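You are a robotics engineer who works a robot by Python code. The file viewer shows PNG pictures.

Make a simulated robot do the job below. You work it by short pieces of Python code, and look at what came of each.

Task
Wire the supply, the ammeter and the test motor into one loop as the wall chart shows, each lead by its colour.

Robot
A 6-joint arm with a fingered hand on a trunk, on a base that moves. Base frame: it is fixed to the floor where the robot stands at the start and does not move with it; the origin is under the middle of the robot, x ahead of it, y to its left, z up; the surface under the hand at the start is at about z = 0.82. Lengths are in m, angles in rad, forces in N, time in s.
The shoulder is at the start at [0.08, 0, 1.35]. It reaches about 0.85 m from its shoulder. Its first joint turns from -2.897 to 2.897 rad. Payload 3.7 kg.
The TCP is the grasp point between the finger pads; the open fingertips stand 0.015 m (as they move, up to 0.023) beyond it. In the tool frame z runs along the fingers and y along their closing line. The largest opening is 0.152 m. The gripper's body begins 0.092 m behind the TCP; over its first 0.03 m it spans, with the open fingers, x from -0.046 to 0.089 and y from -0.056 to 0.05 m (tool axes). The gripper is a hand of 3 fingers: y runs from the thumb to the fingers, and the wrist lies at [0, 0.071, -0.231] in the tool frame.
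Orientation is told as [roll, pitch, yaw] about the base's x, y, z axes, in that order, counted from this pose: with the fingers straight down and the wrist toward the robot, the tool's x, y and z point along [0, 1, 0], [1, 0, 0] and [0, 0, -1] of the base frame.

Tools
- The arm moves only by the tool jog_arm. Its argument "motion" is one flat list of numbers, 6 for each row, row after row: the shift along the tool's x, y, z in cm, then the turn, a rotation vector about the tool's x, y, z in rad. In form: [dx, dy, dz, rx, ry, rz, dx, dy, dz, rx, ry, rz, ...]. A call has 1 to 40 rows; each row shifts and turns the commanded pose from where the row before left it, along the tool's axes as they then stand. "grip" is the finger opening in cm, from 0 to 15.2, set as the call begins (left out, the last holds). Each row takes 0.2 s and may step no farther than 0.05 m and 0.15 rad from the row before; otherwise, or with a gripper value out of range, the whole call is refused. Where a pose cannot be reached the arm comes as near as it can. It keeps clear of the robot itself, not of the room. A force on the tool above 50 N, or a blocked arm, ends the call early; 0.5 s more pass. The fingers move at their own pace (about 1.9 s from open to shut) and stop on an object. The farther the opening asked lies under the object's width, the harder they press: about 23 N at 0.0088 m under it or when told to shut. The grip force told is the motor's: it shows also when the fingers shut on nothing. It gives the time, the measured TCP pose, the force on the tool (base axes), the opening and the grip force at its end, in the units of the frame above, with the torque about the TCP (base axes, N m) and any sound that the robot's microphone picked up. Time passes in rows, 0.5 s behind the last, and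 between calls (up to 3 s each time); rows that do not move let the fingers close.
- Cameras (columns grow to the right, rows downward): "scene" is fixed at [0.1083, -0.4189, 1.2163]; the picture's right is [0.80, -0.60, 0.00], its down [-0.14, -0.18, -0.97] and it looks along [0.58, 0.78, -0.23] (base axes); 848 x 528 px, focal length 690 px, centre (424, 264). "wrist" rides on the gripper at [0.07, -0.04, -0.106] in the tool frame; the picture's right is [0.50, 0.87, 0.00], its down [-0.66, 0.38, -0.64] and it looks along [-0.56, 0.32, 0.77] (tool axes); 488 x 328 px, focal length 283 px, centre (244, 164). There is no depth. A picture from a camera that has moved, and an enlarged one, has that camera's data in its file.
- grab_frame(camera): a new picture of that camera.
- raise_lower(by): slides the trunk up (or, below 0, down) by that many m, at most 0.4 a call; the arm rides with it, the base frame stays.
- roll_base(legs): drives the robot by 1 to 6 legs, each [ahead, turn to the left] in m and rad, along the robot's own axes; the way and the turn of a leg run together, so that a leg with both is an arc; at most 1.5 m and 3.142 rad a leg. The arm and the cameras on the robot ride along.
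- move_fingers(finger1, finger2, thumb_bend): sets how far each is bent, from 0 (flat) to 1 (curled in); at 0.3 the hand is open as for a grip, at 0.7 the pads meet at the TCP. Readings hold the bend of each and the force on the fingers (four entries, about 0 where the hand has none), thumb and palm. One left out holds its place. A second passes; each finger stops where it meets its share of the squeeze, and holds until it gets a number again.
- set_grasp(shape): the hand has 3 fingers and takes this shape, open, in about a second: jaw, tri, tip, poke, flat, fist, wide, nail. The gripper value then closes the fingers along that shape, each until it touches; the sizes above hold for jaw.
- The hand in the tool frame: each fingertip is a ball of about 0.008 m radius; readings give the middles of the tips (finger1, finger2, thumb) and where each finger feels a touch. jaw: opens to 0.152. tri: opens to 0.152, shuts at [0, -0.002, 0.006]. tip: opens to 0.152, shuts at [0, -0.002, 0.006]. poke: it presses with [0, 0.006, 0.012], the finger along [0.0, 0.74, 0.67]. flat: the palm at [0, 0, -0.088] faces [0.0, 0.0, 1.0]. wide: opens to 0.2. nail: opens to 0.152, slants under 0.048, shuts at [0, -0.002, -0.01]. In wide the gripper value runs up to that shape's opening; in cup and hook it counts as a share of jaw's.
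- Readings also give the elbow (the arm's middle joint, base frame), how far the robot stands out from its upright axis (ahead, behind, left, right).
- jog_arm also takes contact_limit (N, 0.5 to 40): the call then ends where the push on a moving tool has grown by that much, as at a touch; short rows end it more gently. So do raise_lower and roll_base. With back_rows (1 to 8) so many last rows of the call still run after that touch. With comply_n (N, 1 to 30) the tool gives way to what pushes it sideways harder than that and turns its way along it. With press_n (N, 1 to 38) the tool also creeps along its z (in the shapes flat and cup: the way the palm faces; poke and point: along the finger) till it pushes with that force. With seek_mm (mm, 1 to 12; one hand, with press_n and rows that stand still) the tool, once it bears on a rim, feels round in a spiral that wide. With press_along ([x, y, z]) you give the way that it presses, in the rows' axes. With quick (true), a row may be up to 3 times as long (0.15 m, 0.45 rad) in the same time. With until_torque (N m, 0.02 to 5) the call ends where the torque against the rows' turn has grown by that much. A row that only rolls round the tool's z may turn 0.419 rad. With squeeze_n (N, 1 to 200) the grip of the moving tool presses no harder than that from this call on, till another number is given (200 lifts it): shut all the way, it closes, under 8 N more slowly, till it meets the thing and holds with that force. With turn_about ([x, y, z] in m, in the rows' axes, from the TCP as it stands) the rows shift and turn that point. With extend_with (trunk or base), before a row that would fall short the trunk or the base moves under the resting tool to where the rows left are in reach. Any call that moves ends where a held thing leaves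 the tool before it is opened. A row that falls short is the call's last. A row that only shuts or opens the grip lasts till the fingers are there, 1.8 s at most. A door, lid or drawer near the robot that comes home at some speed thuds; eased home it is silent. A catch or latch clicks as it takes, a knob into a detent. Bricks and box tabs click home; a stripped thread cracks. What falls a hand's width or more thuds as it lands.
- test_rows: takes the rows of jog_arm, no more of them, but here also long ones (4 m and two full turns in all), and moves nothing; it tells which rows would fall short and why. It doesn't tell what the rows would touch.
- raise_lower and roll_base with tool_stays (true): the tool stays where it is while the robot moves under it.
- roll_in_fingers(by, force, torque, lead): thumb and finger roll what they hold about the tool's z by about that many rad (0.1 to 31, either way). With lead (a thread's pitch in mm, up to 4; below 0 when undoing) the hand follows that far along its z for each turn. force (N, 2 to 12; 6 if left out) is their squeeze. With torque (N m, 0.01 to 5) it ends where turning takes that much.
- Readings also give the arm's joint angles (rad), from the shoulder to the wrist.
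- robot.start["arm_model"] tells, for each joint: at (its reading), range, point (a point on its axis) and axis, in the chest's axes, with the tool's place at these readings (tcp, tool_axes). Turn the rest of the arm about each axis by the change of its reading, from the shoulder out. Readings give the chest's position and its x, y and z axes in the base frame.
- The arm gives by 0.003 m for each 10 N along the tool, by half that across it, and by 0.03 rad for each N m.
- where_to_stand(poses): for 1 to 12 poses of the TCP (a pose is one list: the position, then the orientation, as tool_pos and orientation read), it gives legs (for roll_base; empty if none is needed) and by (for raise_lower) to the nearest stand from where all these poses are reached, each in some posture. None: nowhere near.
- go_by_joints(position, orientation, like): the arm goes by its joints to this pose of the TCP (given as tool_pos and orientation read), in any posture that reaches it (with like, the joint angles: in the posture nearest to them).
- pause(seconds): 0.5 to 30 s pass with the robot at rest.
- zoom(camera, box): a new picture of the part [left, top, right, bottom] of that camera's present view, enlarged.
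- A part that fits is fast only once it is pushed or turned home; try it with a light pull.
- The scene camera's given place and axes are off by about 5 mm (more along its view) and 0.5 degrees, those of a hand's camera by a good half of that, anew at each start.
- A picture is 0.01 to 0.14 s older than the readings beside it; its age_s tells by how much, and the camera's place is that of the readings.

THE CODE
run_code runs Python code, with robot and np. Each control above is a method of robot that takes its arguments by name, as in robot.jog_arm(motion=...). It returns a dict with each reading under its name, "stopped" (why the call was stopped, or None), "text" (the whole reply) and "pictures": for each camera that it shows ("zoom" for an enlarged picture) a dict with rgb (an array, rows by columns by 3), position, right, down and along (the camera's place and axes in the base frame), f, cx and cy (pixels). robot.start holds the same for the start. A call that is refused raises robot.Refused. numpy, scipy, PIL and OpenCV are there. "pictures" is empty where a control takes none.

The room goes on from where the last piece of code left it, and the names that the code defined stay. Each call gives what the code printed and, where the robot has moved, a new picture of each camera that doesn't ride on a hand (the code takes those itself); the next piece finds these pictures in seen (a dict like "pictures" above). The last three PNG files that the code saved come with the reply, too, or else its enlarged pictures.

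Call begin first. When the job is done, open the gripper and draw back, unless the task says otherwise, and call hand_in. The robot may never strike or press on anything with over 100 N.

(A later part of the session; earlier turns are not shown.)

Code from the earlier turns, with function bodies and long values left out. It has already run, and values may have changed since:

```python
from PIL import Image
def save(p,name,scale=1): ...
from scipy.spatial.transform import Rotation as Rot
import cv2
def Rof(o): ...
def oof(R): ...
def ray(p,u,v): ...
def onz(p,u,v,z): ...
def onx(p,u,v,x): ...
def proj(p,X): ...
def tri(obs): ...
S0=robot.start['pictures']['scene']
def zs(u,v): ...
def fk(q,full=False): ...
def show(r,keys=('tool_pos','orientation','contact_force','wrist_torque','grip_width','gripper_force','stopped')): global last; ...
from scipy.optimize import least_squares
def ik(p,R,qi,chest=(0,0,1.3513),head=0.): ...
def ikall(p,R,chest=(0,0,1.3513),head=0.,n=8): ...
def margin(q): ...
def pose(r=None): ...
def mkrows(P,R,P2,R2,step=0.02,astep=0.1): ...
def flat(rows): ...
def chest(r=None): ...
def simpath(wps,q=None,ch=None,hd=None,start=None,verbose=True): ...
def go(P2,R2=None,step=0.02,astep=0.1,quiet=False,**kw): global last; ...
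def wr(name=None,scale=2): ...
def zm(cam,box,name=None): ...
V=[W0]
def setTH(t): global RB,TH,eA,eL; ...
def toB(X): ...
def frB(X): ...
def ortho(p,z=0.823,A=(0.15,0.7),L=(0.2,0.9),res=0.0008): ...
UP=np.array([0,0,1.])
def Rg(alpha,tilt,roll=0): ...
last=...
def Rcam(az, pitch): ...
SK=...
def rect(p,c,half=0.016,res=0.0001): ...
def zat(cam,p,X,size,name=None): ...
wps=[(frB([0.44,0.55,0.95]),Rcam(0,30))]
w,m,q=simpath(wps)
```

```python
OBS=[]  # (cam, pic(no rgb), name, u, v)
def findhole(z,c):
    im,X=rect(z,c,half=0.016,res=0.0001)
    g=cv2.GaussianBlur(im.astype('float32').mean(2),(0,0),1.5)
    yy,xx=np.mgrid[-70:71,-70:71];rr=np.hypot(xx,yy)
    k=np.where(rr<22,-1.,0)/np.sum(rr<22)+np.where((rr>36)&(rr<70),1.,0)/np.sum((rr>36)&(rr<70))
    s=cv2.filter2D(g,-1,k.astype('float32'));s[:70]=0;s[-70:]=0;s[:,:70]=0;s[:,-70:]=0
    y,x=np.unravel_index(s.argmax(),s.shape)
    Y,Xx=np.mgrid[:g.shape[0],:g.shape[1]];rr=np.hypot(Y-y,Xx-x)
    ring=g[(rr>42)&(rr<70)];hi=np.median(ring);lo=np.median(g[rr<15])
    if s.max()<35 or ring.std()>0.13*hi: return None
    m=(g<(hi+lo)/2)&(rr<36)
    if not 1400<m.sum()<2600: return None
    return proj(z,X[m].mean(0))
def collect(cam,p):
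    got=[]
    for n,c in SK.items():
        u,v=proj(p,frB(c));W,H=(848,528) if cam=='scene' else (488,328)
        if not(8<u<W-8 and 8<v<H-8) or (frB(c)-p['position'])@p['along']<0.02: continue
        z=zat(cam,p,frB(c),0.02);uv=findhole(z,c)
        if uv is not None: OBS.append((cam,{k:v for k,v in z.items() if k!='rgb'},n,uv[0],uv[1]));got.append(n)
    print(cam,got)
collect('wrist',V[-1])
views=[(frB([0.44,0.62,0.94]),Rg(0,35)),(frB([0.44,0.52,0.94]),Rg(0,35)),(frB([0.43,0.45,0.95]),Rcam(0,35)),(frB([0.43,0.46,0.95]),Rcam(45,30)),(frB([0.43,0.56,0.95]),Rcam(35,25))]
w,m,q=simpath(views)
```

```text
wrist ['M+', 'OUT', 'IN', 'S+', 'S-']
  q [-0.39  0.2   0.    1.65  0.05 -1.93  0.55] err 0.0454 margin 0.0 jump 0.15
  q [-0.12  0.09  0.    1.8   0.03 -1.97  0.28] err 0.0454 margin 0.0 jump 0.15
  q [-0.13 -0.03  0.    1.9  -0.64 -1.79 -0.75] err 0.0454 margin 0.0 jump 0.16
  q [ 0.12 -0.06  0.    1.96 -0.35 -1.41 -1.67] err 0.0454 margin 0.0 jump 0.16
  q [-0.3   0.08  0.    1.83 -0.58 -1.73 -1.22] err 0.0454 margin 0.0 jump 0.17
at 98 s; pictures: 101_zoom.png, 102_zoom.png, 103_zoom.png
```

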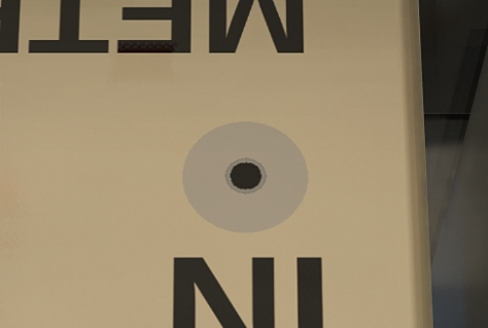

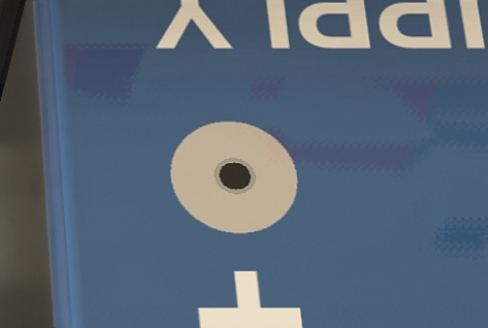

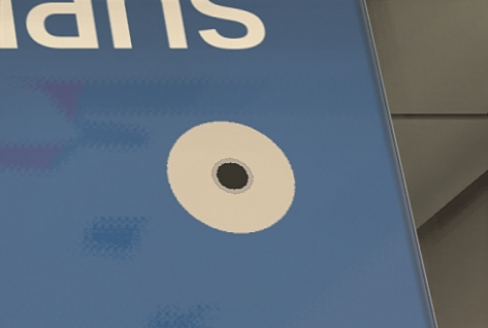

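```python
BOX={'wall':[0,1,0.777,1.2,0,2],'supply':[0.565,0.72,0.598,0.708,0.8,0.94],'meter':[0.565,0.64,0.467,0.577,0.8,0.97],'mbox':[0.565,0.68,0.335,0.445,0.8,0.905],
'motor':[0.555,0.66,0.36,0.42,0.9,0.968],'board':[0.365,0.62,-0.2,0.308,0.8,0.832],'stator':[0.375,0.445,0.19,0.285,0.8,0.885],'bracket':[0.475,0.505,0.18,0.275,0.8,0.865],
'coils':[0.535,0.585,0.19,0.285,0.8,0.905],'armat':[0.52,0.58,0.06,0.19,0.8,1.02],'rods':[0.24,0.32,0.03,0.2,0.8,1.0],'easel':[0.61,0.8,-0.2,0.33,0.8,1.2],'table':[0.196,0.9,-0.5,0.8,0.5,0.82]}
def fingersph(rt,ang,curl=False):
    if curl: pts=[(0.047,-0.086),(0.026,-0.037),(-0.006,-0.030),(-0.029,-0.041)]
    else:
        k=(rt-0.015)/0.069;pts=[(0.047,-0.086),(0.049+0.027*k,-0.033-0.008*k),(rt+0.010-0.008*k,-0.011-0.003*k),(rt,0.006)]
    out=[];d=np.array([np.cos(np.radians(ang)),np.sin(np.radians(ang))])
    for a,b in zip(pts[:-1],pts[1:]):
        for t in (0,0.5): out.append([*(d*(a[0]+(b[0]-a[0])*t)),a[1]+(b[1]-a[1])*t,0.011])
    out.append([*(d*pts[-1][0]),pts[-1][1],0.008]);return out
def handsph(rt=0.084,curl=False):
    S=fingersph(rt,30)+fingersph(rt,150)+fingersph(rt,270,curl)
    N=['f1_%d'%i for i in range(7)]+['f2_%d'%i for i in range(7)]+['th_%d'%i for i in range(7)]
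    S+=[[0,0,-0.112,0.05],[0.035,0.02,-0.1,0.02],[-0.035,0.02,-0.1,0.02],[0,-0.04,-0.1,0.02],[0,0.02,-0.15,0.045],[0,0.045,-0.19,0.04],[0,0.071,-0.231,0.055],[0.075,-0.043,-0.113,0.02]]
    N+=['palm','p1','p2','p3','body','neck','wrist','cam'];return np.array(S),N
def clear(P,R,rt=0.084,curl=False,skip=()):
    S,N=handsph(rt,curl);X=(RB@(np.array(P)[:,None]+R@S[:,:3].T)).T;out={}
    for n,b in BOX.items():
        if n in skip: continue
        lo=np.array(b[0::2]);hi=np.array(b[1::2]);d=np.linalg.norm(np.maximum(np.maximum(lo-X,X-hi),0),axis=1)-S[:,3]
        out[n]=(round(float(d.min())*1000),N[d.argmin()])
    return out
def clearpath(wps,rt=0.084,curl=False,start=None,thr=30):
    P,R=start or pose();best={}
    for P2,R2 in wps:
        rv=Rot.from_matrix(R.T@R2).as_rotvec()
        for t in np.linspace(0,1,12):
            for n,v in clear(P+(np.array(P2)-P)*t,R@Rot.from_rotvec(rv*t).as_matrix(),rt,curl).items():
                if n not in best or v[0]<best[n][0]: best[n]=v
        P,R=np.array(P2),R2
    print('  clear',{k:v for k,v in best.items() if v[0]<thr});return min(v[0] for k,v in best.items() if k!='table')
views=[(frB([0.435,0.58,0.94]),Rcam(-15,38)),(frB([0.44,0.62,0.935]),Rg(0,38)),(frB([0.44,0.52,0.935]),Rg(0,38)),(frB([0.43,0.45,0.94]),Rcam(0,38)),(frB([0.43,0.46,0.95]),Rcam(45,30)),(frB([0.43,0.56,0.95]),Rcam(35,25))]
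w,m,q=simpath(views);c=clearpath(views)
if w<0.01 and c>10:
    for i,v in enumerate(views):
        go(*v,step=0.03,astep=0.12);p=wr();V.append(p);collect('wrist',p)
    collect('scene',S0)
    save(V[-1],'a.png',2);save(V[-2],'b.png',2);save(V[-5],'c.png',2)
```

```text
q [-0.53  0.2   0.    1.53 -0.6  -2.01 -0.09] err 0.0363 margin 0.0 jump 0.25
  q [-0.4   0.17  0.    1.66  0.02 -1.86  0.56] err 0.0363 margin 0.0 jump 0.25
  q [-0.13  0.05  0.    1.81  0.01 -1.89  0.28] err 0.0363 margin 0.0 jump 0.25
  q [-0.14 -0.07  0.    1.88 -0.65 -1.71 -0.68] err 0.0363 margin 0.0 jump 0.25
  q [ 0.12 -0.06  0.    1.96 -0.35 -1.41 -1.67] err 0.0363 margin 0.0 jump 0.25
  q [-0.3   0.08  0.    1.83 -0.58 -1.73 -1.22] err 0.0363 margin 0.0 jump 0.25
  clear {}
at 98 s; pictures: none, as the robot has not moved
```

```python
views[0]=(frB([0.44,0.57,0.935]),Rcam(-10,44))
w,m,q=simpath(views,verbose=False);c=clearpath(views);print(w,m)
if w<0.01 and c>10:
    for i,v in enumerate(views):
        go(*v,step=0.03,astep=0.12);p=wr();V.append(p);collect('wrist',p)
    collect('scene',S0)
    save(V[-1],'a.png',2);save(V[-2],'b.png',2);save(V[-5],'c.png',2)
```

```text
clear {}
2.2613305264291074e-09 0.05537772699936716
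go: pos [0.6381 0.3313 0.9354] err mm [-1.5  0.4  0.4] ang 0.004 F [0.2, -0.2, -0.1] stop None q [-0.543, 0.133, 0.0, 1.571, -0.675, -1.904, -0.103]
wrist ['M-', 'M+', 'OUT', 'IN', 'S+', 'S-']
go: pos [0.6611 0.377  0.9341] err mm [ 0.4  0.8 -0.9] ang 0.01 F [0.0, 0.0, 0.8] stop None q [-0.401, 0.176, 0.0, 1.646, 0.023, -1.859, 0.562]
wrist ['M-', 'M+', 'OUT', 'IN', 'S+', 'S-']
go: pos [0.618  0.2851 0.9351] err mm [-0.4 -0.4  0.1] ang 0.005 F [0.2, 0.8, 0.7] stop None q [-0.126, 0.054, 0.0, 1.805, 0.012, -1.892, 0.278]
wrist ['M-', 'M+', 'OUT', 'IN']
go: pos [0.5812 0.2256 0.9396] err mm [ 1.4 -0.7 -0.4] ang 0.003 F [-0.6, 0.8, -0.1] stop None q [-0.134, -0.063, 0.0, 1.871, -0.646, -1.707, -0.682]
wrist ['M-', 'M+', 'OUT', 'IN', 'S+']
go: pos [0.5857 0.2367 0.9504] err mm [1.7 1.3 0.4] ang 0.008 F [-0.5, -0.1, -0.7] stop None q [0.108, -0.058, 0.0, 1.96, -0.356, -1.403, -1.663]
wrist ['M+', 'OUT', 'IN', 'S+', 'S-']
go: pos [0.6239 0.3239 0.9505] err mm [-2.4 -2.1  0.5] ang 0.004 F [-0.2, -0.1, 0.4] stop None q [-0.291, 0.073, 0.0, 1.838, -0.579, -1.731, -1.227]
wrist ['OUT', 'IN', 'S+', 'S-']
scene ['M-', 'M+', 'OUT', 'IN', 'S+', 'S-']
at 108 s; pictures: scene, a.png, b.png, c.png
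```

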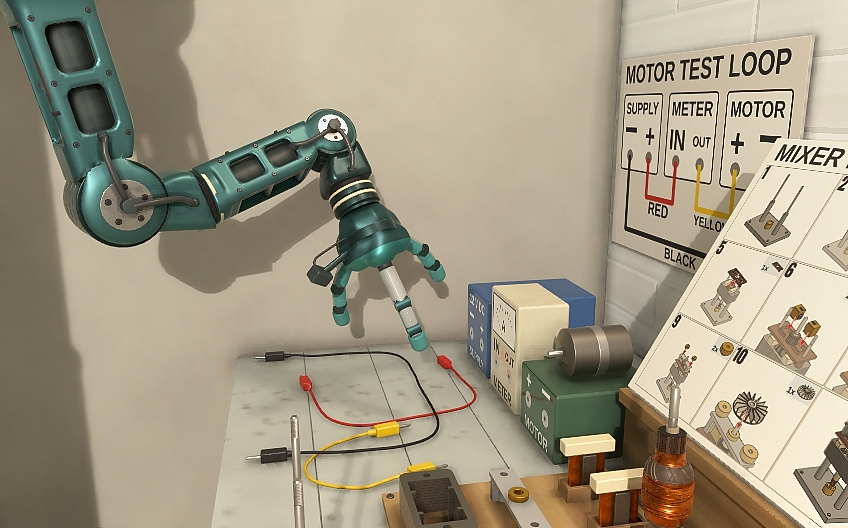

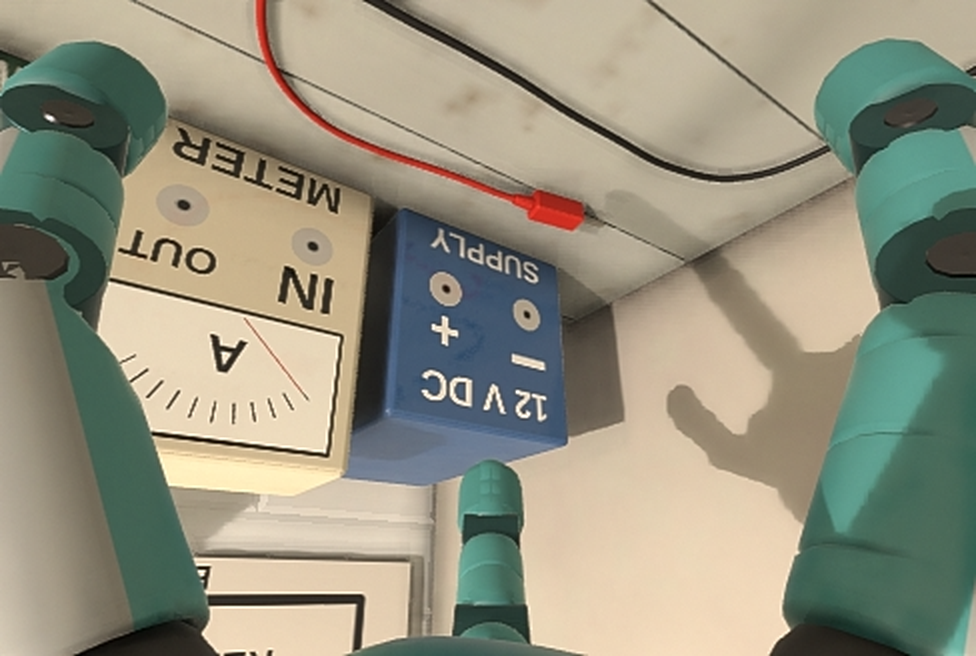

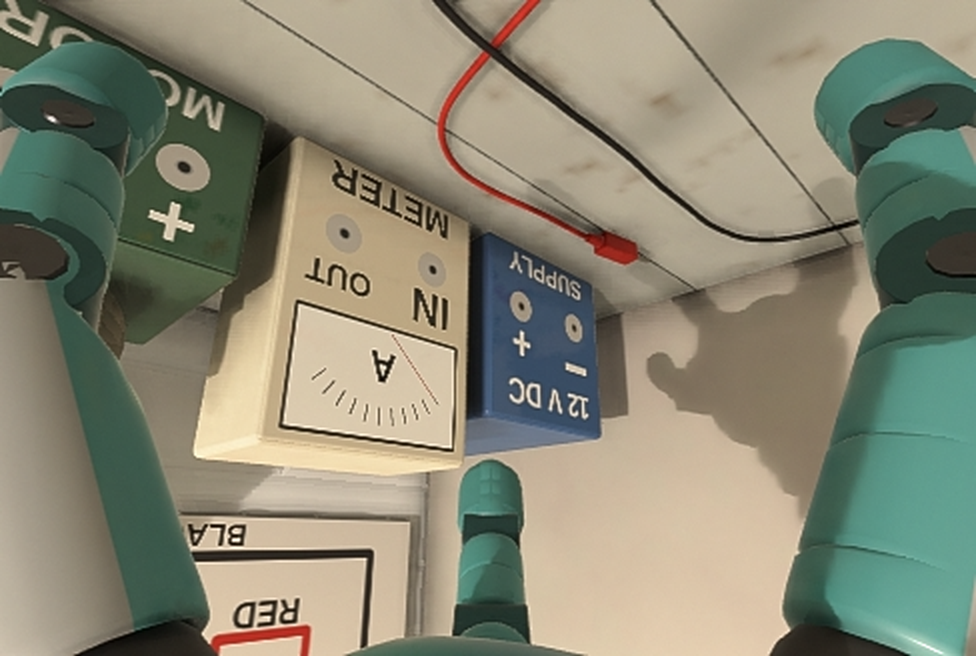

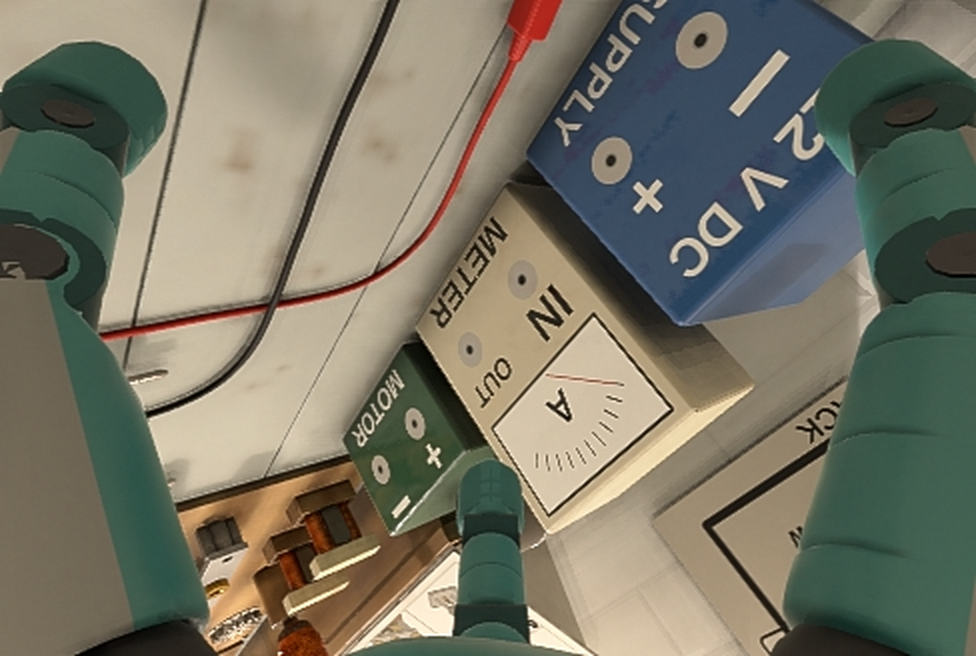

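```python
CAL={'wrist':np.zeros(6),'scene':np.zeros(6)}
def corr(p,c,extra=None):
    M=np.array([p['right'],p['down'],p['along']]).T
    U,_,Vt=np.linalg.svd(M);M=U@Vt
    pos=np.array(p['position'])+M@c[:3];M2=M@Rot.from_rotvec(c[3:6]).as_matrix()
    if extra is not None:
        Re=Rot.from_rotvec(extra[3:]).as_matrix();pos=p['P']+Re@(pos-p['P'])+extra[:3];M2=Re@M2
    o=dict(p);o.update(position=pos,right=M2[:,0],down=M2[:,1],along=M2[:,2]);return o
def bundle(names,X0):
    keys=[]
    for cam,p,n,u,v in OBS:
        k=tuple(np.round(p['P'],4))
        if cam=='wrist' and k not in keys: keys.append(k)
    nv=len(keys);nn=len(names)
    def res(x):
        cw,cs=x[:6],x[6:12];X=x[12:12+3*nn].reshape(-1,3);E=x[12+3*nn:].reshape(-1,6);out=[]
        for cam,p,n,u,v in OBS:
            pc=corr(p,cw,E[keys.index(tuple(np.round(p['P'],4)))]) if cam=='wrist' else corr(p,cs)
            out+=list((proj(pc,X[names.index(n)])-[u,v])/p['f']/(0.0004 if cam=='wrist' else 0.0002))
        return np.r_[out,cw[:3]/0.003,cw[3:]/0.006,cs[:3]/0.005,cs[3:]/0.009,(E[:,:3]/0.0004).ravel(),(E[:,3:]/0.002).ravel()]
    x0=np.r_[np.zeros(12),np.array(X0).ravel(),np.zeros(6*nv)]
    s=least_squares(res,x0,x_scale=0.001);x=s.x
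    cov=np.linalg.inv(s.jac.T@s.jac);sd=np.sqrt(np.diag(cov))
    print('rms',np.sqrt(np.mean(s.fun[:2*len(OBS)]**2)),'wrist',x[:6],sd[:6],'scene',x[6:12])
    print(x[12+3*nn:].reshape(-1,6))
    CAL['wrist']=x[:6];CAL['scene']=x[6:12]
    X=x[12:12+3*nn].reshape(-1,3)
    for n,xx,s_ in zip(names,X,sd[12:12+3*nn].reshape(-1,3)): print(n,toB(xx),s_)
    return dict(zip(names,X))
XS=bundle(list(SK),[frB(c) for c in SK.values()])
```

```text
rms 0.1540223349206313 wrist [-0.0005  0.0025 -0.0002  0.0033  0.0016  0.0031] [0.0007 0.0009 0.0009 0.0018 0.0026 0.0025] scene [ 0.0006 -0.0033  0.0024  0.0041 -0.0004 -0.0033]
[[-0.0002  0.0002  0.0003 -0.0001 -0.0003  0.0004]
 [ 0.0001 -0.0003 -0.0007 -0.0003  0.002  -0.0001]
 [ 0.0001  0.      0.0003 -0.0003 -0.0009  0.0011]
 [-0.0003 -0.0001 -0.0002  0.0015  0.0004 -0.0014]
 [ 0.0001  0.0002  0.0004  0.0004 -0.0015  0.0001]
 [-0.0001 -0.0002  0.0001  0.     -0.0005 -0.0002]
 [ 0.0002  0.0002 -0.0001  0.      0.0004  0.0004]]
M- [0.5657 0.3661 0.8667] [0.0007 0.0007 0.001 ]
M+ [0.5656 0.4219 0.8668] [0.0006 0.0006 0.001 ]
OUT [0.5657 0.4957 0.8669] [0.0005 0.0005 0.001 ]
IN [0.5657 0.5515 0.867 ] [0.0006 0.0005 0.001 ]
S+ [0.5658 0.6254 0.8671] [0.0007 0.0005 0.0011]
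S- [0.5658 0.6814 0.8672] [0.0009 0.0006 0.0011]
at 108 s; pictures: none, as the robot has not moved
```

```python
SK={n:toB(x) for n,x in XS.items()}
def wr(name=None,scale=2):
    p=robot.grab_frame(camera='wrist')['pictures']['wrist'];p['P'],p['R']=pose();p=corr(p,CAL['wrist'])
    if name: save(p,name,scale)
    return p
def zm(cam,box,name=None):
    p=robot.zoom(camera=cam,box=[int(round(b)) for b in box])['pictures']['zoom'];p['P'],p['R']=pose();p=corr(p,CAL[cam])
    if name: save(p,name,2 if cam=='wrist' else 1)
    return p
SC=corr(S0,CAL['scene'])
def fing(**kw):
    global last
    r=robot.move_fingers(**kw);last=r
    print('bend',r['bend'],'tips',r['fingertips'],'ff',r['finger forces'],'F',r['contact_force'],'w',r['grip_width']);return r
fing(thumb_bend=1.0);fing(finger1=0.5,finger2=0.5)
wps=[(frB([0.42,0.50,0.91]),Rg(20,32)),(frB([0.385,0.454,0.88]),Rg(0,27))]
w,m,q=simpath(wps);c=clearpath(wps,0.047,True)
if w<0.01 and c>10:
    for v in wps: go(*v)
    p=wr('a.png');Xy=frB([0.40,0.454,0.829])
    Z1=zat('wrist',p,Xy,0.028,'b.png');Z2=zat('scene',SC,Xy,0.028,'c.png')
```

```text
bend [0.3, 0.3, 0.84] tips [[0.0733, 0.0417, 0.0061], [-0.0728, 0.0419, 0.0063], [0.0002, -0.0059, -0.0025]] ff [0.0, 0.0, 0.0, 0.0, 0.1, 0.0] F [0.4, -0.2, 0.1] w 0.0724
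bend [0.45, 0.45, 1.0] tips [[0.047, 0.027, 0.0091], [-0.0466, 0.027, 0.0094], [-0.0003, 0.029, -0.0381]] ff [0.0, 0.0, 0.0, 0.1, 0.0, 0.0] F [0.7, -0.1, -0.3] w 0.0517
  q [ 0.01  0.04  0.    1.75 -0.03 -1.93 -0.22] err 0.0 margin 0.07 jump 0.11
  q [ 0.09 -0.02  0.    1.73  0.02 -1.93  0.07] err 0.0 margin 0.07 jump 0.11
  clear {}
go: pos [0.5925 0.2779 0.9103] err mm [0.6 2.  0.3] ang 0.006 F [0.0, 0.4, -0.5] stop None q [0.002, 0.045, 0.0, 1.751, -0.023, -1.937, -0.208]
go: pos [0.5401 0.2486 0.881 ] err mm [-0.6 -0.3  1. ] ang 0.006 F [-0.1, 0.4, -0.6] stop None q [0.079, -0.023, 0.0, 1.73, 0.012, -1.934, 0.072]
at 114 s; pictures: scene, a.png, b.png, c.png
```

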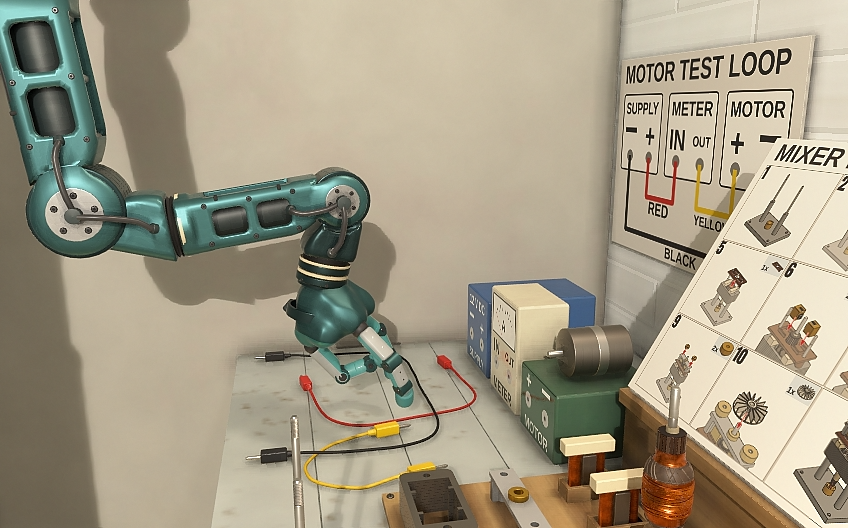

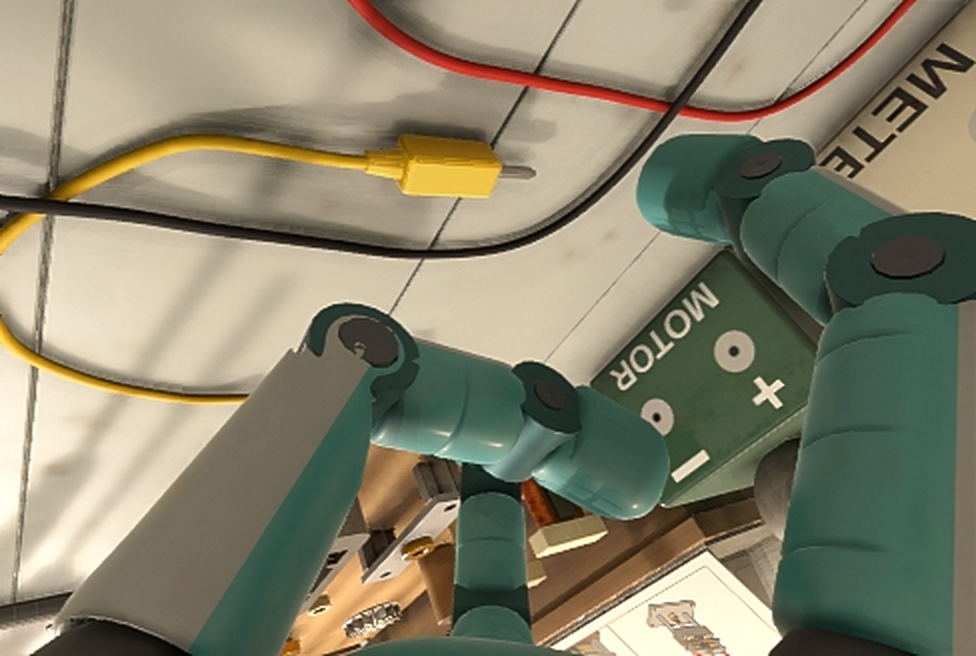

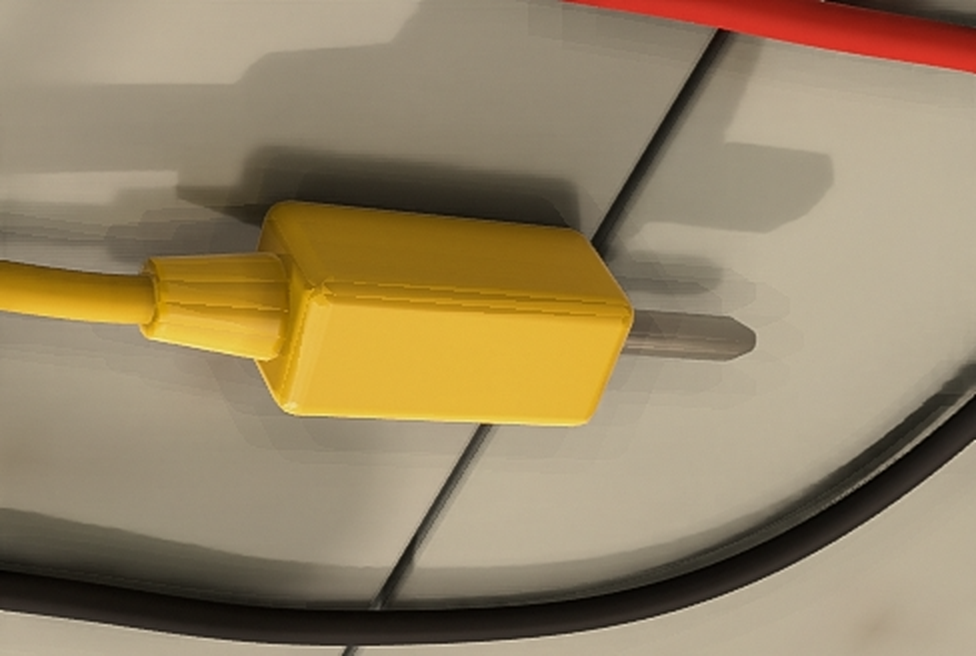

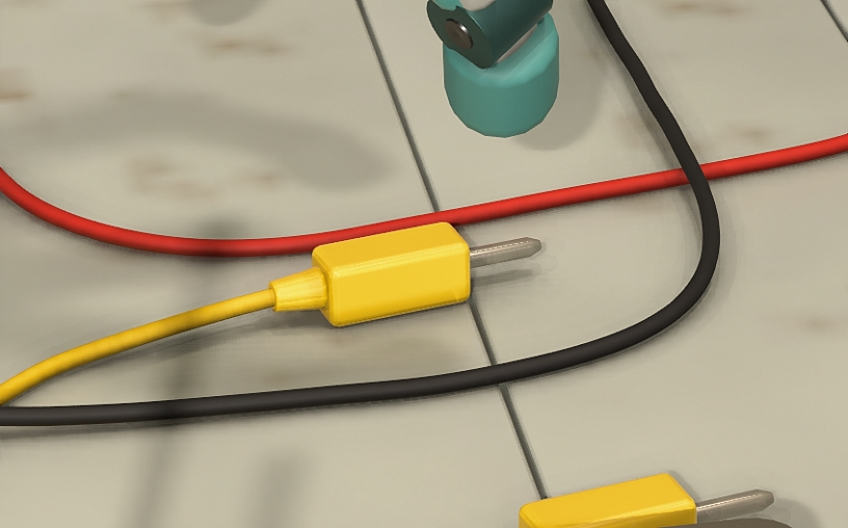

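```python
pts={'tip':((756,341),(542,245)),'boot':((146,298),(273,296)),'RL':((322,290),(312,246)),'RR':((281,413),(331,270)),'FL':((636,310),(451,221)),'FR':((591,427),(471,246))}
for n,(a,b) in pts.items():
    X,e=tri([(Z1,a[0]/2,a[1]/2),(Z2,*b)]);print(n,toB(X),e)
print(Z1['f'],Z2['f'])
# table height from plank line / bottom edge
for n,(p,u,v) in {'botRL':(Z1,278/2,199/2),'botFL':(Z1,580/2,228/2),'botRR':(Z2,334,328),'botFR':(Z2,470,299)}.items():
    print(n,[toB(onz(p,u,v,z)) for z in (0.820,0.822)])
```

```text
tip [0.4263 0.4602 0.8283] [[-6.0, -2.7], [4.2, -4.4]]
boot [0.3699 0.4483 0.828 ] [[-5.3, -2.0], [3.7, -2.2]]
RL [0.3791 0.4563 0.8343] [[-7.4, -3.0], [5.0, -3.5]]
RR [0.3812 0.4449 0.8343] [[-6.1, -2.4], [4.3, -3.0]]
FL [0.4077 0.4622 0.834 ] [[-4.1, -1.8], [2.8, -2.6]]
FR [0.41   0.4506 0.8341] [[-5.5, -2.4], [3.9, -3.7]]
1006.8 4304.4
botRL [array([0.3821, 0.4555, 0.82  ]), array([0.3809, 0.4564, 0.822 ])]
botFL [array([0.4102, 0.4613, 0.82  ]), array([0.4086, 0.4622, 0.822 ])]
botRR [array([0.3811, 0.4474, 0.82  ]), array([0.3806, 0.4435, 0.822 ])]
botFR [array([0.4096, 0.4544, 0.82  ]), array([0.4089, 0.4504, 0.822 ])]
at 114 s; pictures: none, as the robot has not moved
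```

```python
ZT=0.822
G=np.array([0,0.0081,0.006])
def plugfrom(p,tip,boot,s=1):
    T=onz(p,tip[0]/s,tip[1]/s,ZT+0.006);B=onz(p,boot[0]/s,boot[1]/s,ZT+0.006)
    a=(T-B)/np.linalg.norm(T-B);al=np.degrees(np.arctan2(a@eL,a@eA))
    C=(T+B)/2-a*0.0040
    print('tip',toB(T),'boot',toB(B),'len',round(np.linalg.norm(T-B),4),'centre',toB(C),'alpha',round(al,1));return C,al
def avec(al): return eA*np.cos(np.radians(al))+eL*np.sin(np.radians(al))
def grasppose(C,al,tilt,h=0.009,back=0.006,roll=0):
    R=Rg(al,tilt,roll);g=C-avec(al)*back;g[2]=ZT+h
    return g-R@G,R
def tipsW(r=None):
    r=r or last;P,R=pose(r);return np.array([toB(P+R@np.array(t)) for t in r['fingertips']])
def still(n=3,**kw):
    global last
    last=robot.jog_arm(motion=[0]*6*n,**kw);return last
C,al=plugfrom(Z1,(756,341),(146,298),2)
TILT=26
Pg,Rgp=grasppose(C,al,TILT)
fing(finger1=0.62,finger2=0.62)
simpath([(Pg+UP*0.02,Rgp),(Pg,Rgp)])
go(Pg+UP*0.02,Rgp);print(tipsW(),last['bend'])
go(Pg+UP*0.008,Rgp,step=0.006);print(tipsW())
p=wr();zat('wrist',p,C,0.03,'a.png');zat('scene',SC,C,0.035,'b.png')
```

```text
tip [0.4283 0.4599 0.828 ] boot [0.3709 0.4482 0.828 ] len 0.0586 centre [0.3956 0.4532 0.828 ] alpha 11.5
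bend [0.61, 0.61, 1.0] tips [[0.0205, 0.0123, 0.0061], [-0.0204, 0.0121, 0.0063], [0.0003, 0.0293, -0.0399]] ff [0.1, 0.0, 0.1, 0.0, 0.0, 0.0] F [-0.8, 0.1, -0.2] w 0.0389
  q [ 0.13 -0.01  0.    1.62 -0.04 -1.85 -0.18] err 0.0 margin 0.12 jump 0.13
  q [ 0.13 -0.01  0.    1.53 -0.04 -1.77 -0.18] err 0.0 margin 0.12 jump 0.13
go: pos [0.5349 0.2472 0.8525] err mm [ 0.3 -0.3 -0.3] ang 0.007 F [0.4, -0.2, 0.7] stop None q [0.124, -0.017, 0.0, 1.625, -0.04, -1.852, -0.18]
[[0.3899 0.4728 0.8524]
 [0.3978 0.4327 0.852 ]
 [0.3893 0.4518 0.9012]] [0.62, 0.62, 1.0]
go: pos [0.5344 0.2484 0.8417] err mm [-0.2  0.9  0.9] ang 0.006 F [-0.8, 0.4, -0.2] stop None q [0.119, -0.019, 0.0, 1.585, -0.04, -1.801, -0.171]
[[0.3889 0.4736 0.8416]
 [0.3969 0.4335 0.8414]
 [0.3879 0.4529 0.8904]]
at 117 s; pictures: scene, a.png, b.png
```

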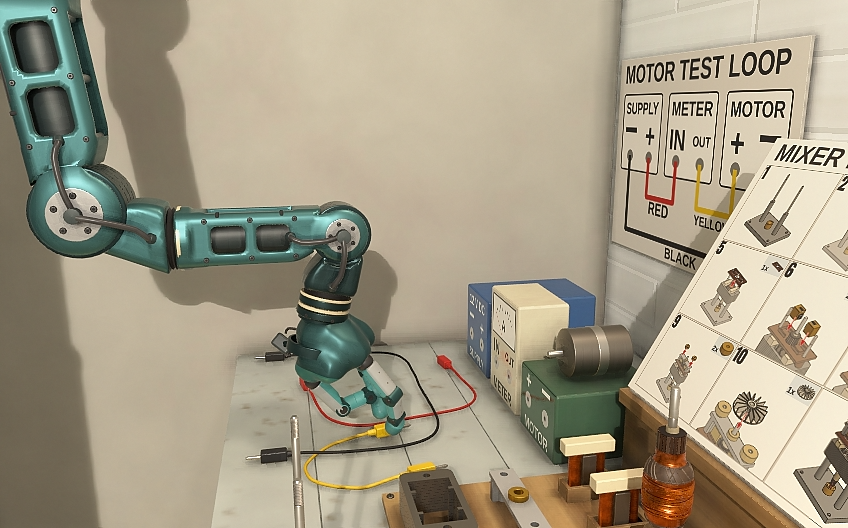

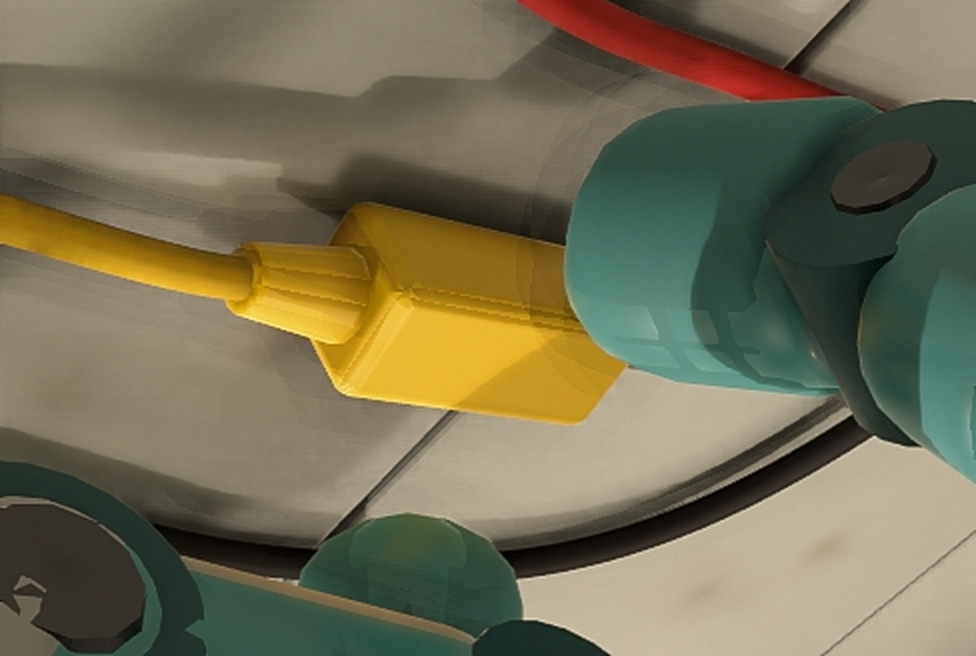

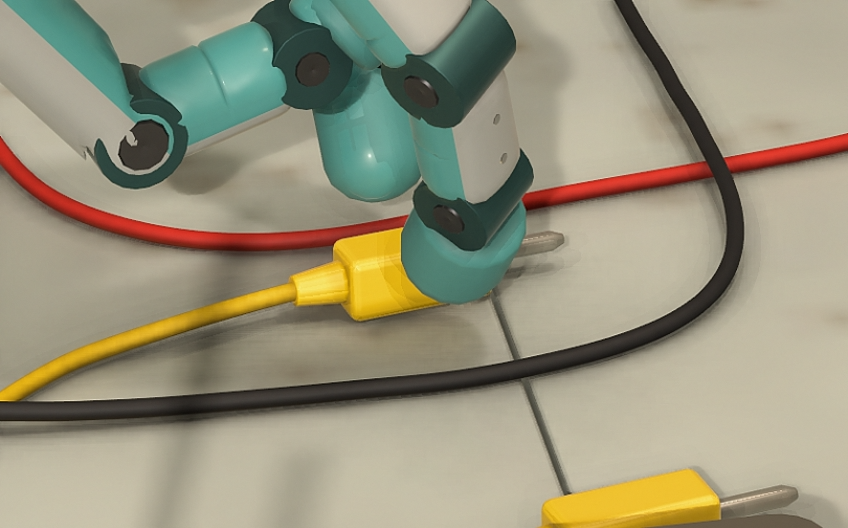

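```python
go(Pg-UP*0.005,Rgp,step=0.001,contact_limit=2.5);print(tipsW());print(last['text'])
p=wr();zat('wrist',p,C,0.03,'a.png');zat('scene',SC,C,0.035,'b.png')
```

```text
go: pos [0.5339 0.248  0.83  ] err mm [-0.7  0.5  2.2] ang 0.008 F [0.2, 0.3, 0.2] stop stopped in row 13: the force on the tool changed by as much as was asked; the commanded pose now lies on the row's line, as far along as the tool got q [0.126, -0.01, 0.0, 1.534, -0.044, -1.758, -0.183]
[[0.388  0.4729 0.8303]
 [0.3973 0.4327 0.8296]
 [0.3875 0.4523 0.8788]]
clock: 120.0
tool_pos: [0.5339, 0.248, 0.83]
orientation: [0.001, -0.46, -0.23]
contact_force: [0.2, 0.3, 0.2]
wrist_torque: [0.01, 0.0, 0.03]
grip_width: 0.0386
gripper_force: 0.3
shape: fingers
bend: [0.62, 0.62, 1.0]
finger forces: [0.2, 0.2, 0.0, 0.0, 0.0, 0.1]
fingertips: [[0.0203, 0.012, 0.0056], [-0.0209, 0.0125, 0.0066], [0.0003, 0.0293, -0.0399]]
joint angles: [0.126, -0.01, 0.0, 1.534, -0.044, -1.758, -0.183]
elbow: [0.2597, 0.3593, 1.1142]
joints allow a turn about the tool's z of: [3.142, -2.618]
trunk travel left (down, up): [-0.819, 0.021]
robot x, y, heading: [0.1534, 0.3953, -0.286]
stands out: [0.438, 0.268, 0.304, 0.304]
chest position: [0.1528, 0.3959, 1.4584]
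chest axes: [[0.9594, -0.282, 0.0], [0.282, 0.9594, 0.0], [0.0, 0.0, 1.0]]
stopped in row 13: the force on the tool changed by as much as was asked; the commanded pose now lies on the row's line, as far along as the tool got
at 120 s; pictures: scene, a.png, b.png
```

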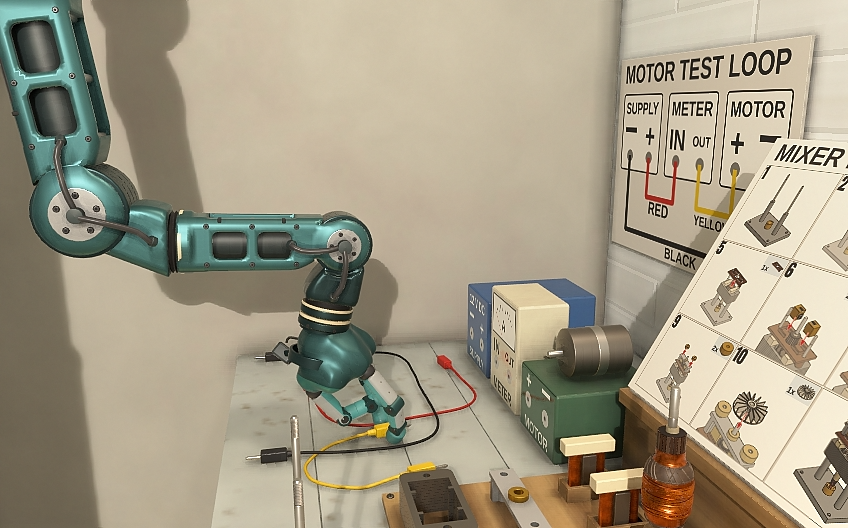

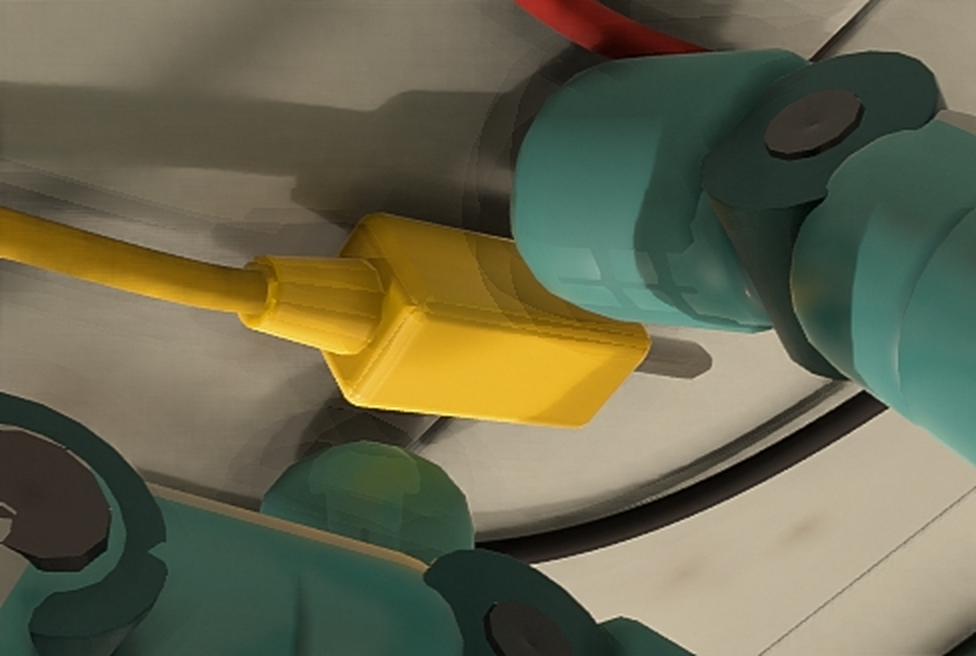

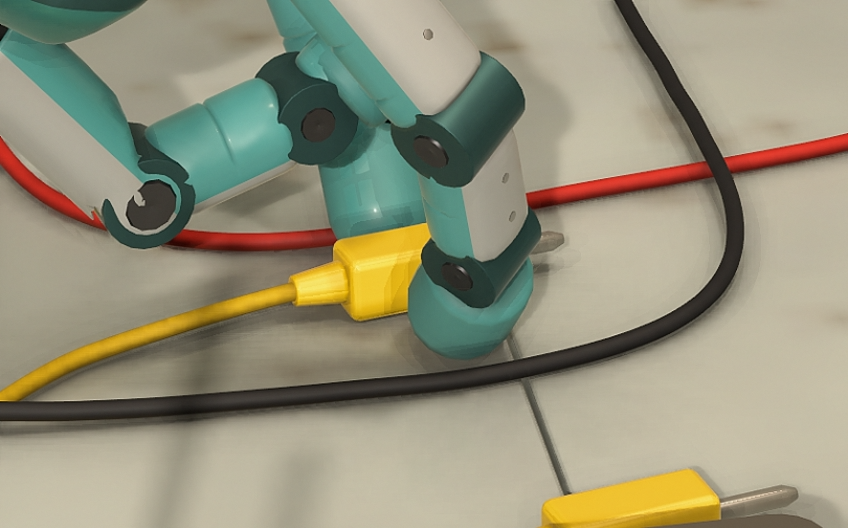

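```python
P,R=pose();go(P+UP*0.0022,R,step=0.002);print(tipsW())
fing(finger1=0.655,finger2=0.655);print(tipsW())
fing(finger1=0.70,finger2=0.70);print(tipsW());print(last['text'])
p=wr();zat('wrist',p,C,0.03,'a.png');zat('scene',SC,C,0.035,'b.png')
```

```text
go: pos [0.5343 0.247  0.8325] err mm [ 0.4 -1.   0.3] ang 0.0 F [0.2, 0.7, 0.3] stop None q [0.126, -0.012, 0.0, 1.543, -0.044, -1.766, -0.185]
[[0.3891 0.4732 0.8324]
 [0.3981 0.432  0.8321]
 [0.3883 0.4515 0.8813]]
bend [0.65, 0.65, 1.0] tips [[0.0159, 0.0091, 0.0056], [-0.0146, 0.0094, 0.0063], [0.0003, 0.0293, -0.0399]] ff [0.0, 0.1, 0.0, 0.1, 0.0, 0.1] F [0.6, -0.3, -0.7] w 0.0378
[[0.3872 0.4673 0.8316]
 [0.394  0.4375 0.8311]
 [0.3883 0.4515 0.8814]]
bend [0.65, 0.66, 1.0] tips [[0.013, 0.0083, 0.0108], [-0.0122, 0.0076, 0.0101], [0.0003, 0.0293, -0.0399]] ff [9.0, 9.6, 0.0, 0.1, 0.0, 0.1] F [-2.0, 0.3, 7.8] w 0.0412
[[0.3886 0.4638 0.8289]
 [0.3928 0.439  0.8293]
 [0.3873 0.4507 0.8837]]
clock: 122.9
tool_pos: [0.5332, 0.2465, 0.8349]
orientation: [-0.002, -0.464, -0.23]
contact_force: [-2.0, 0.3, 7.8]
mean force: [-1.19, 0.12, 4.47]
wrist_torque: [0.0, -0.06, 0.05]
grip_width: 0.0412
gripper_force: 9.1
shape: fingers
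bend: [0.65, 0.66, 1.0]
finger forces: [9.0, 9.6, 0.0, 0.1, 0.0, 0.1]
fingertips: [[0.013, 0.0083, 0.0108], [-0.0122, 0.0076, 0.0101], [0.0003, 0.0293, -0.0399]]
touch: [[0.0078, 0.0061, 0.0112], [-0.0072, 0.0056, 0.0107], -]
joint angles: [0.126, -0.016, 0.0, 1.557, -0.044, -1.772, -0.185]
elbow: [0.2592, 0.3618, 1.1178]
trunk travel left (down, up): [-0.819, 0.021]
robot x, y, heading: [0.1534, 0.3953, -0.286]
stands out: [0.432, 0.268, 0.304, 0.304]
chest position: [0.1526, 0.3941, 1.458]
chest axes: [[0.9594, -0.282, 0.0011], [0.282, 0.9594, 0.0001], [-0.001, 0.0002, 1.0]]
at 123 s; pictures: scene, a.png, b.png
```

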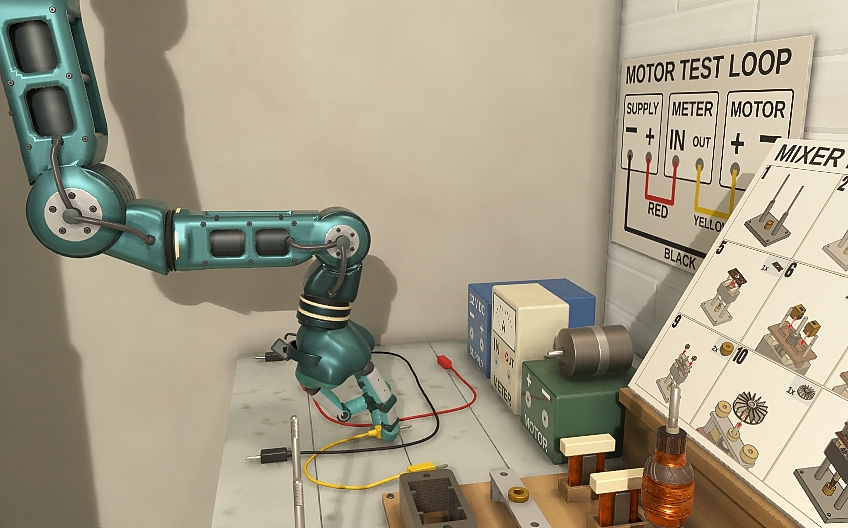

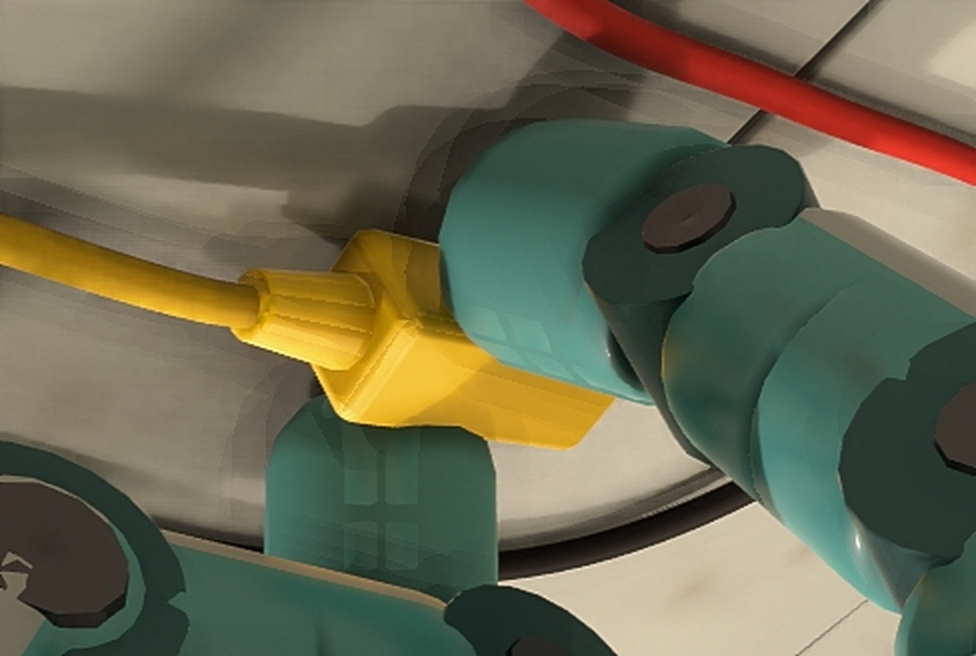

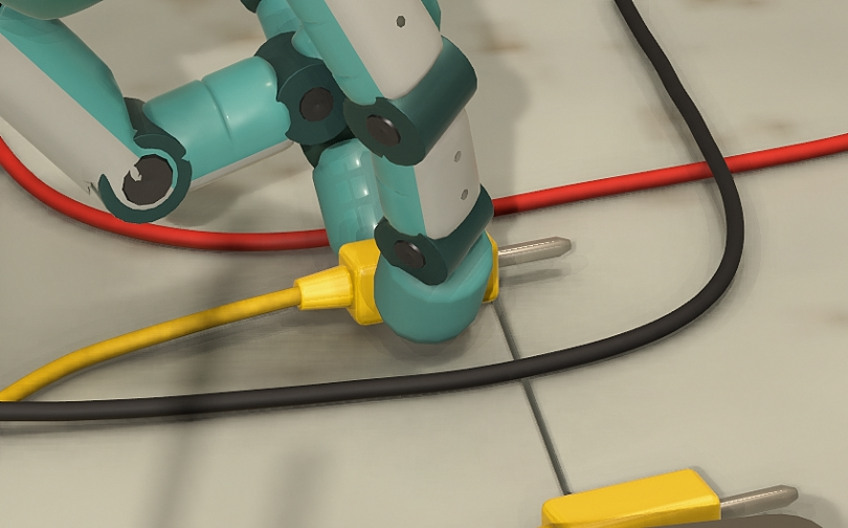

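```python
def st():
    r=last;print('tips',r['fingertips'][:2],'ff',r['finger forces'][:3],'F',r.get('mean force',r['contact_force']),'touch',r.get('touch'))
P,R=pose();go(P+UP*0.008,R,step=0.002);st()
go(P+UP*0.033,R,step=0.005);st()
P,R=pose();Xg=P+R@G+avec(al)*0.012
p=wr();Z1=zat('wrist',p,Xg,0.03,'a.png');Z2=zat('scene',SC,Xg,0.035,'b.png')
```

```text
go: pos [0.5359 0.2453 0.8416] err mm [ 2.7 -1.2 -1.3] ang 0.004 F [-0.1, -1.7, 0.5] stop None q [0.126, -0.016, 0.0, 1.578, -0.044, -1.798, -0.185]
tips [[0.013, 0.0083, 0.0108], [-0.0111, 0.0068, 0.0096]] ff [7.5, 7.6, 0.1] F [-0.1, -1.7, 0.5] touch [[0.008, 0.0068, 0.0094], [-0.0052, 0.0069, 0.0099], None]
go: pos [0.5323 0.2482 0.8673] err mm [-0.9  1.7 -0.6] ang 0.004 F [0.1, 0.1, -1.2] stop None q [0.124, -0.033, 0.0, 1.695, -0.045, -1.897, -0.19]
tips [[0.013, 0.0083, 0.0108], [-0.0107, 0.0062, 0.0098]] ff [7.5, 7.5, 0.1] F [0.1, 0.1, -1.2] touch [[0.008, 0.0071, 0.0102], [-0.0053, 0.0067, 0.0099], None]
at 126 s; pictures: scene, a.png, b.png
```

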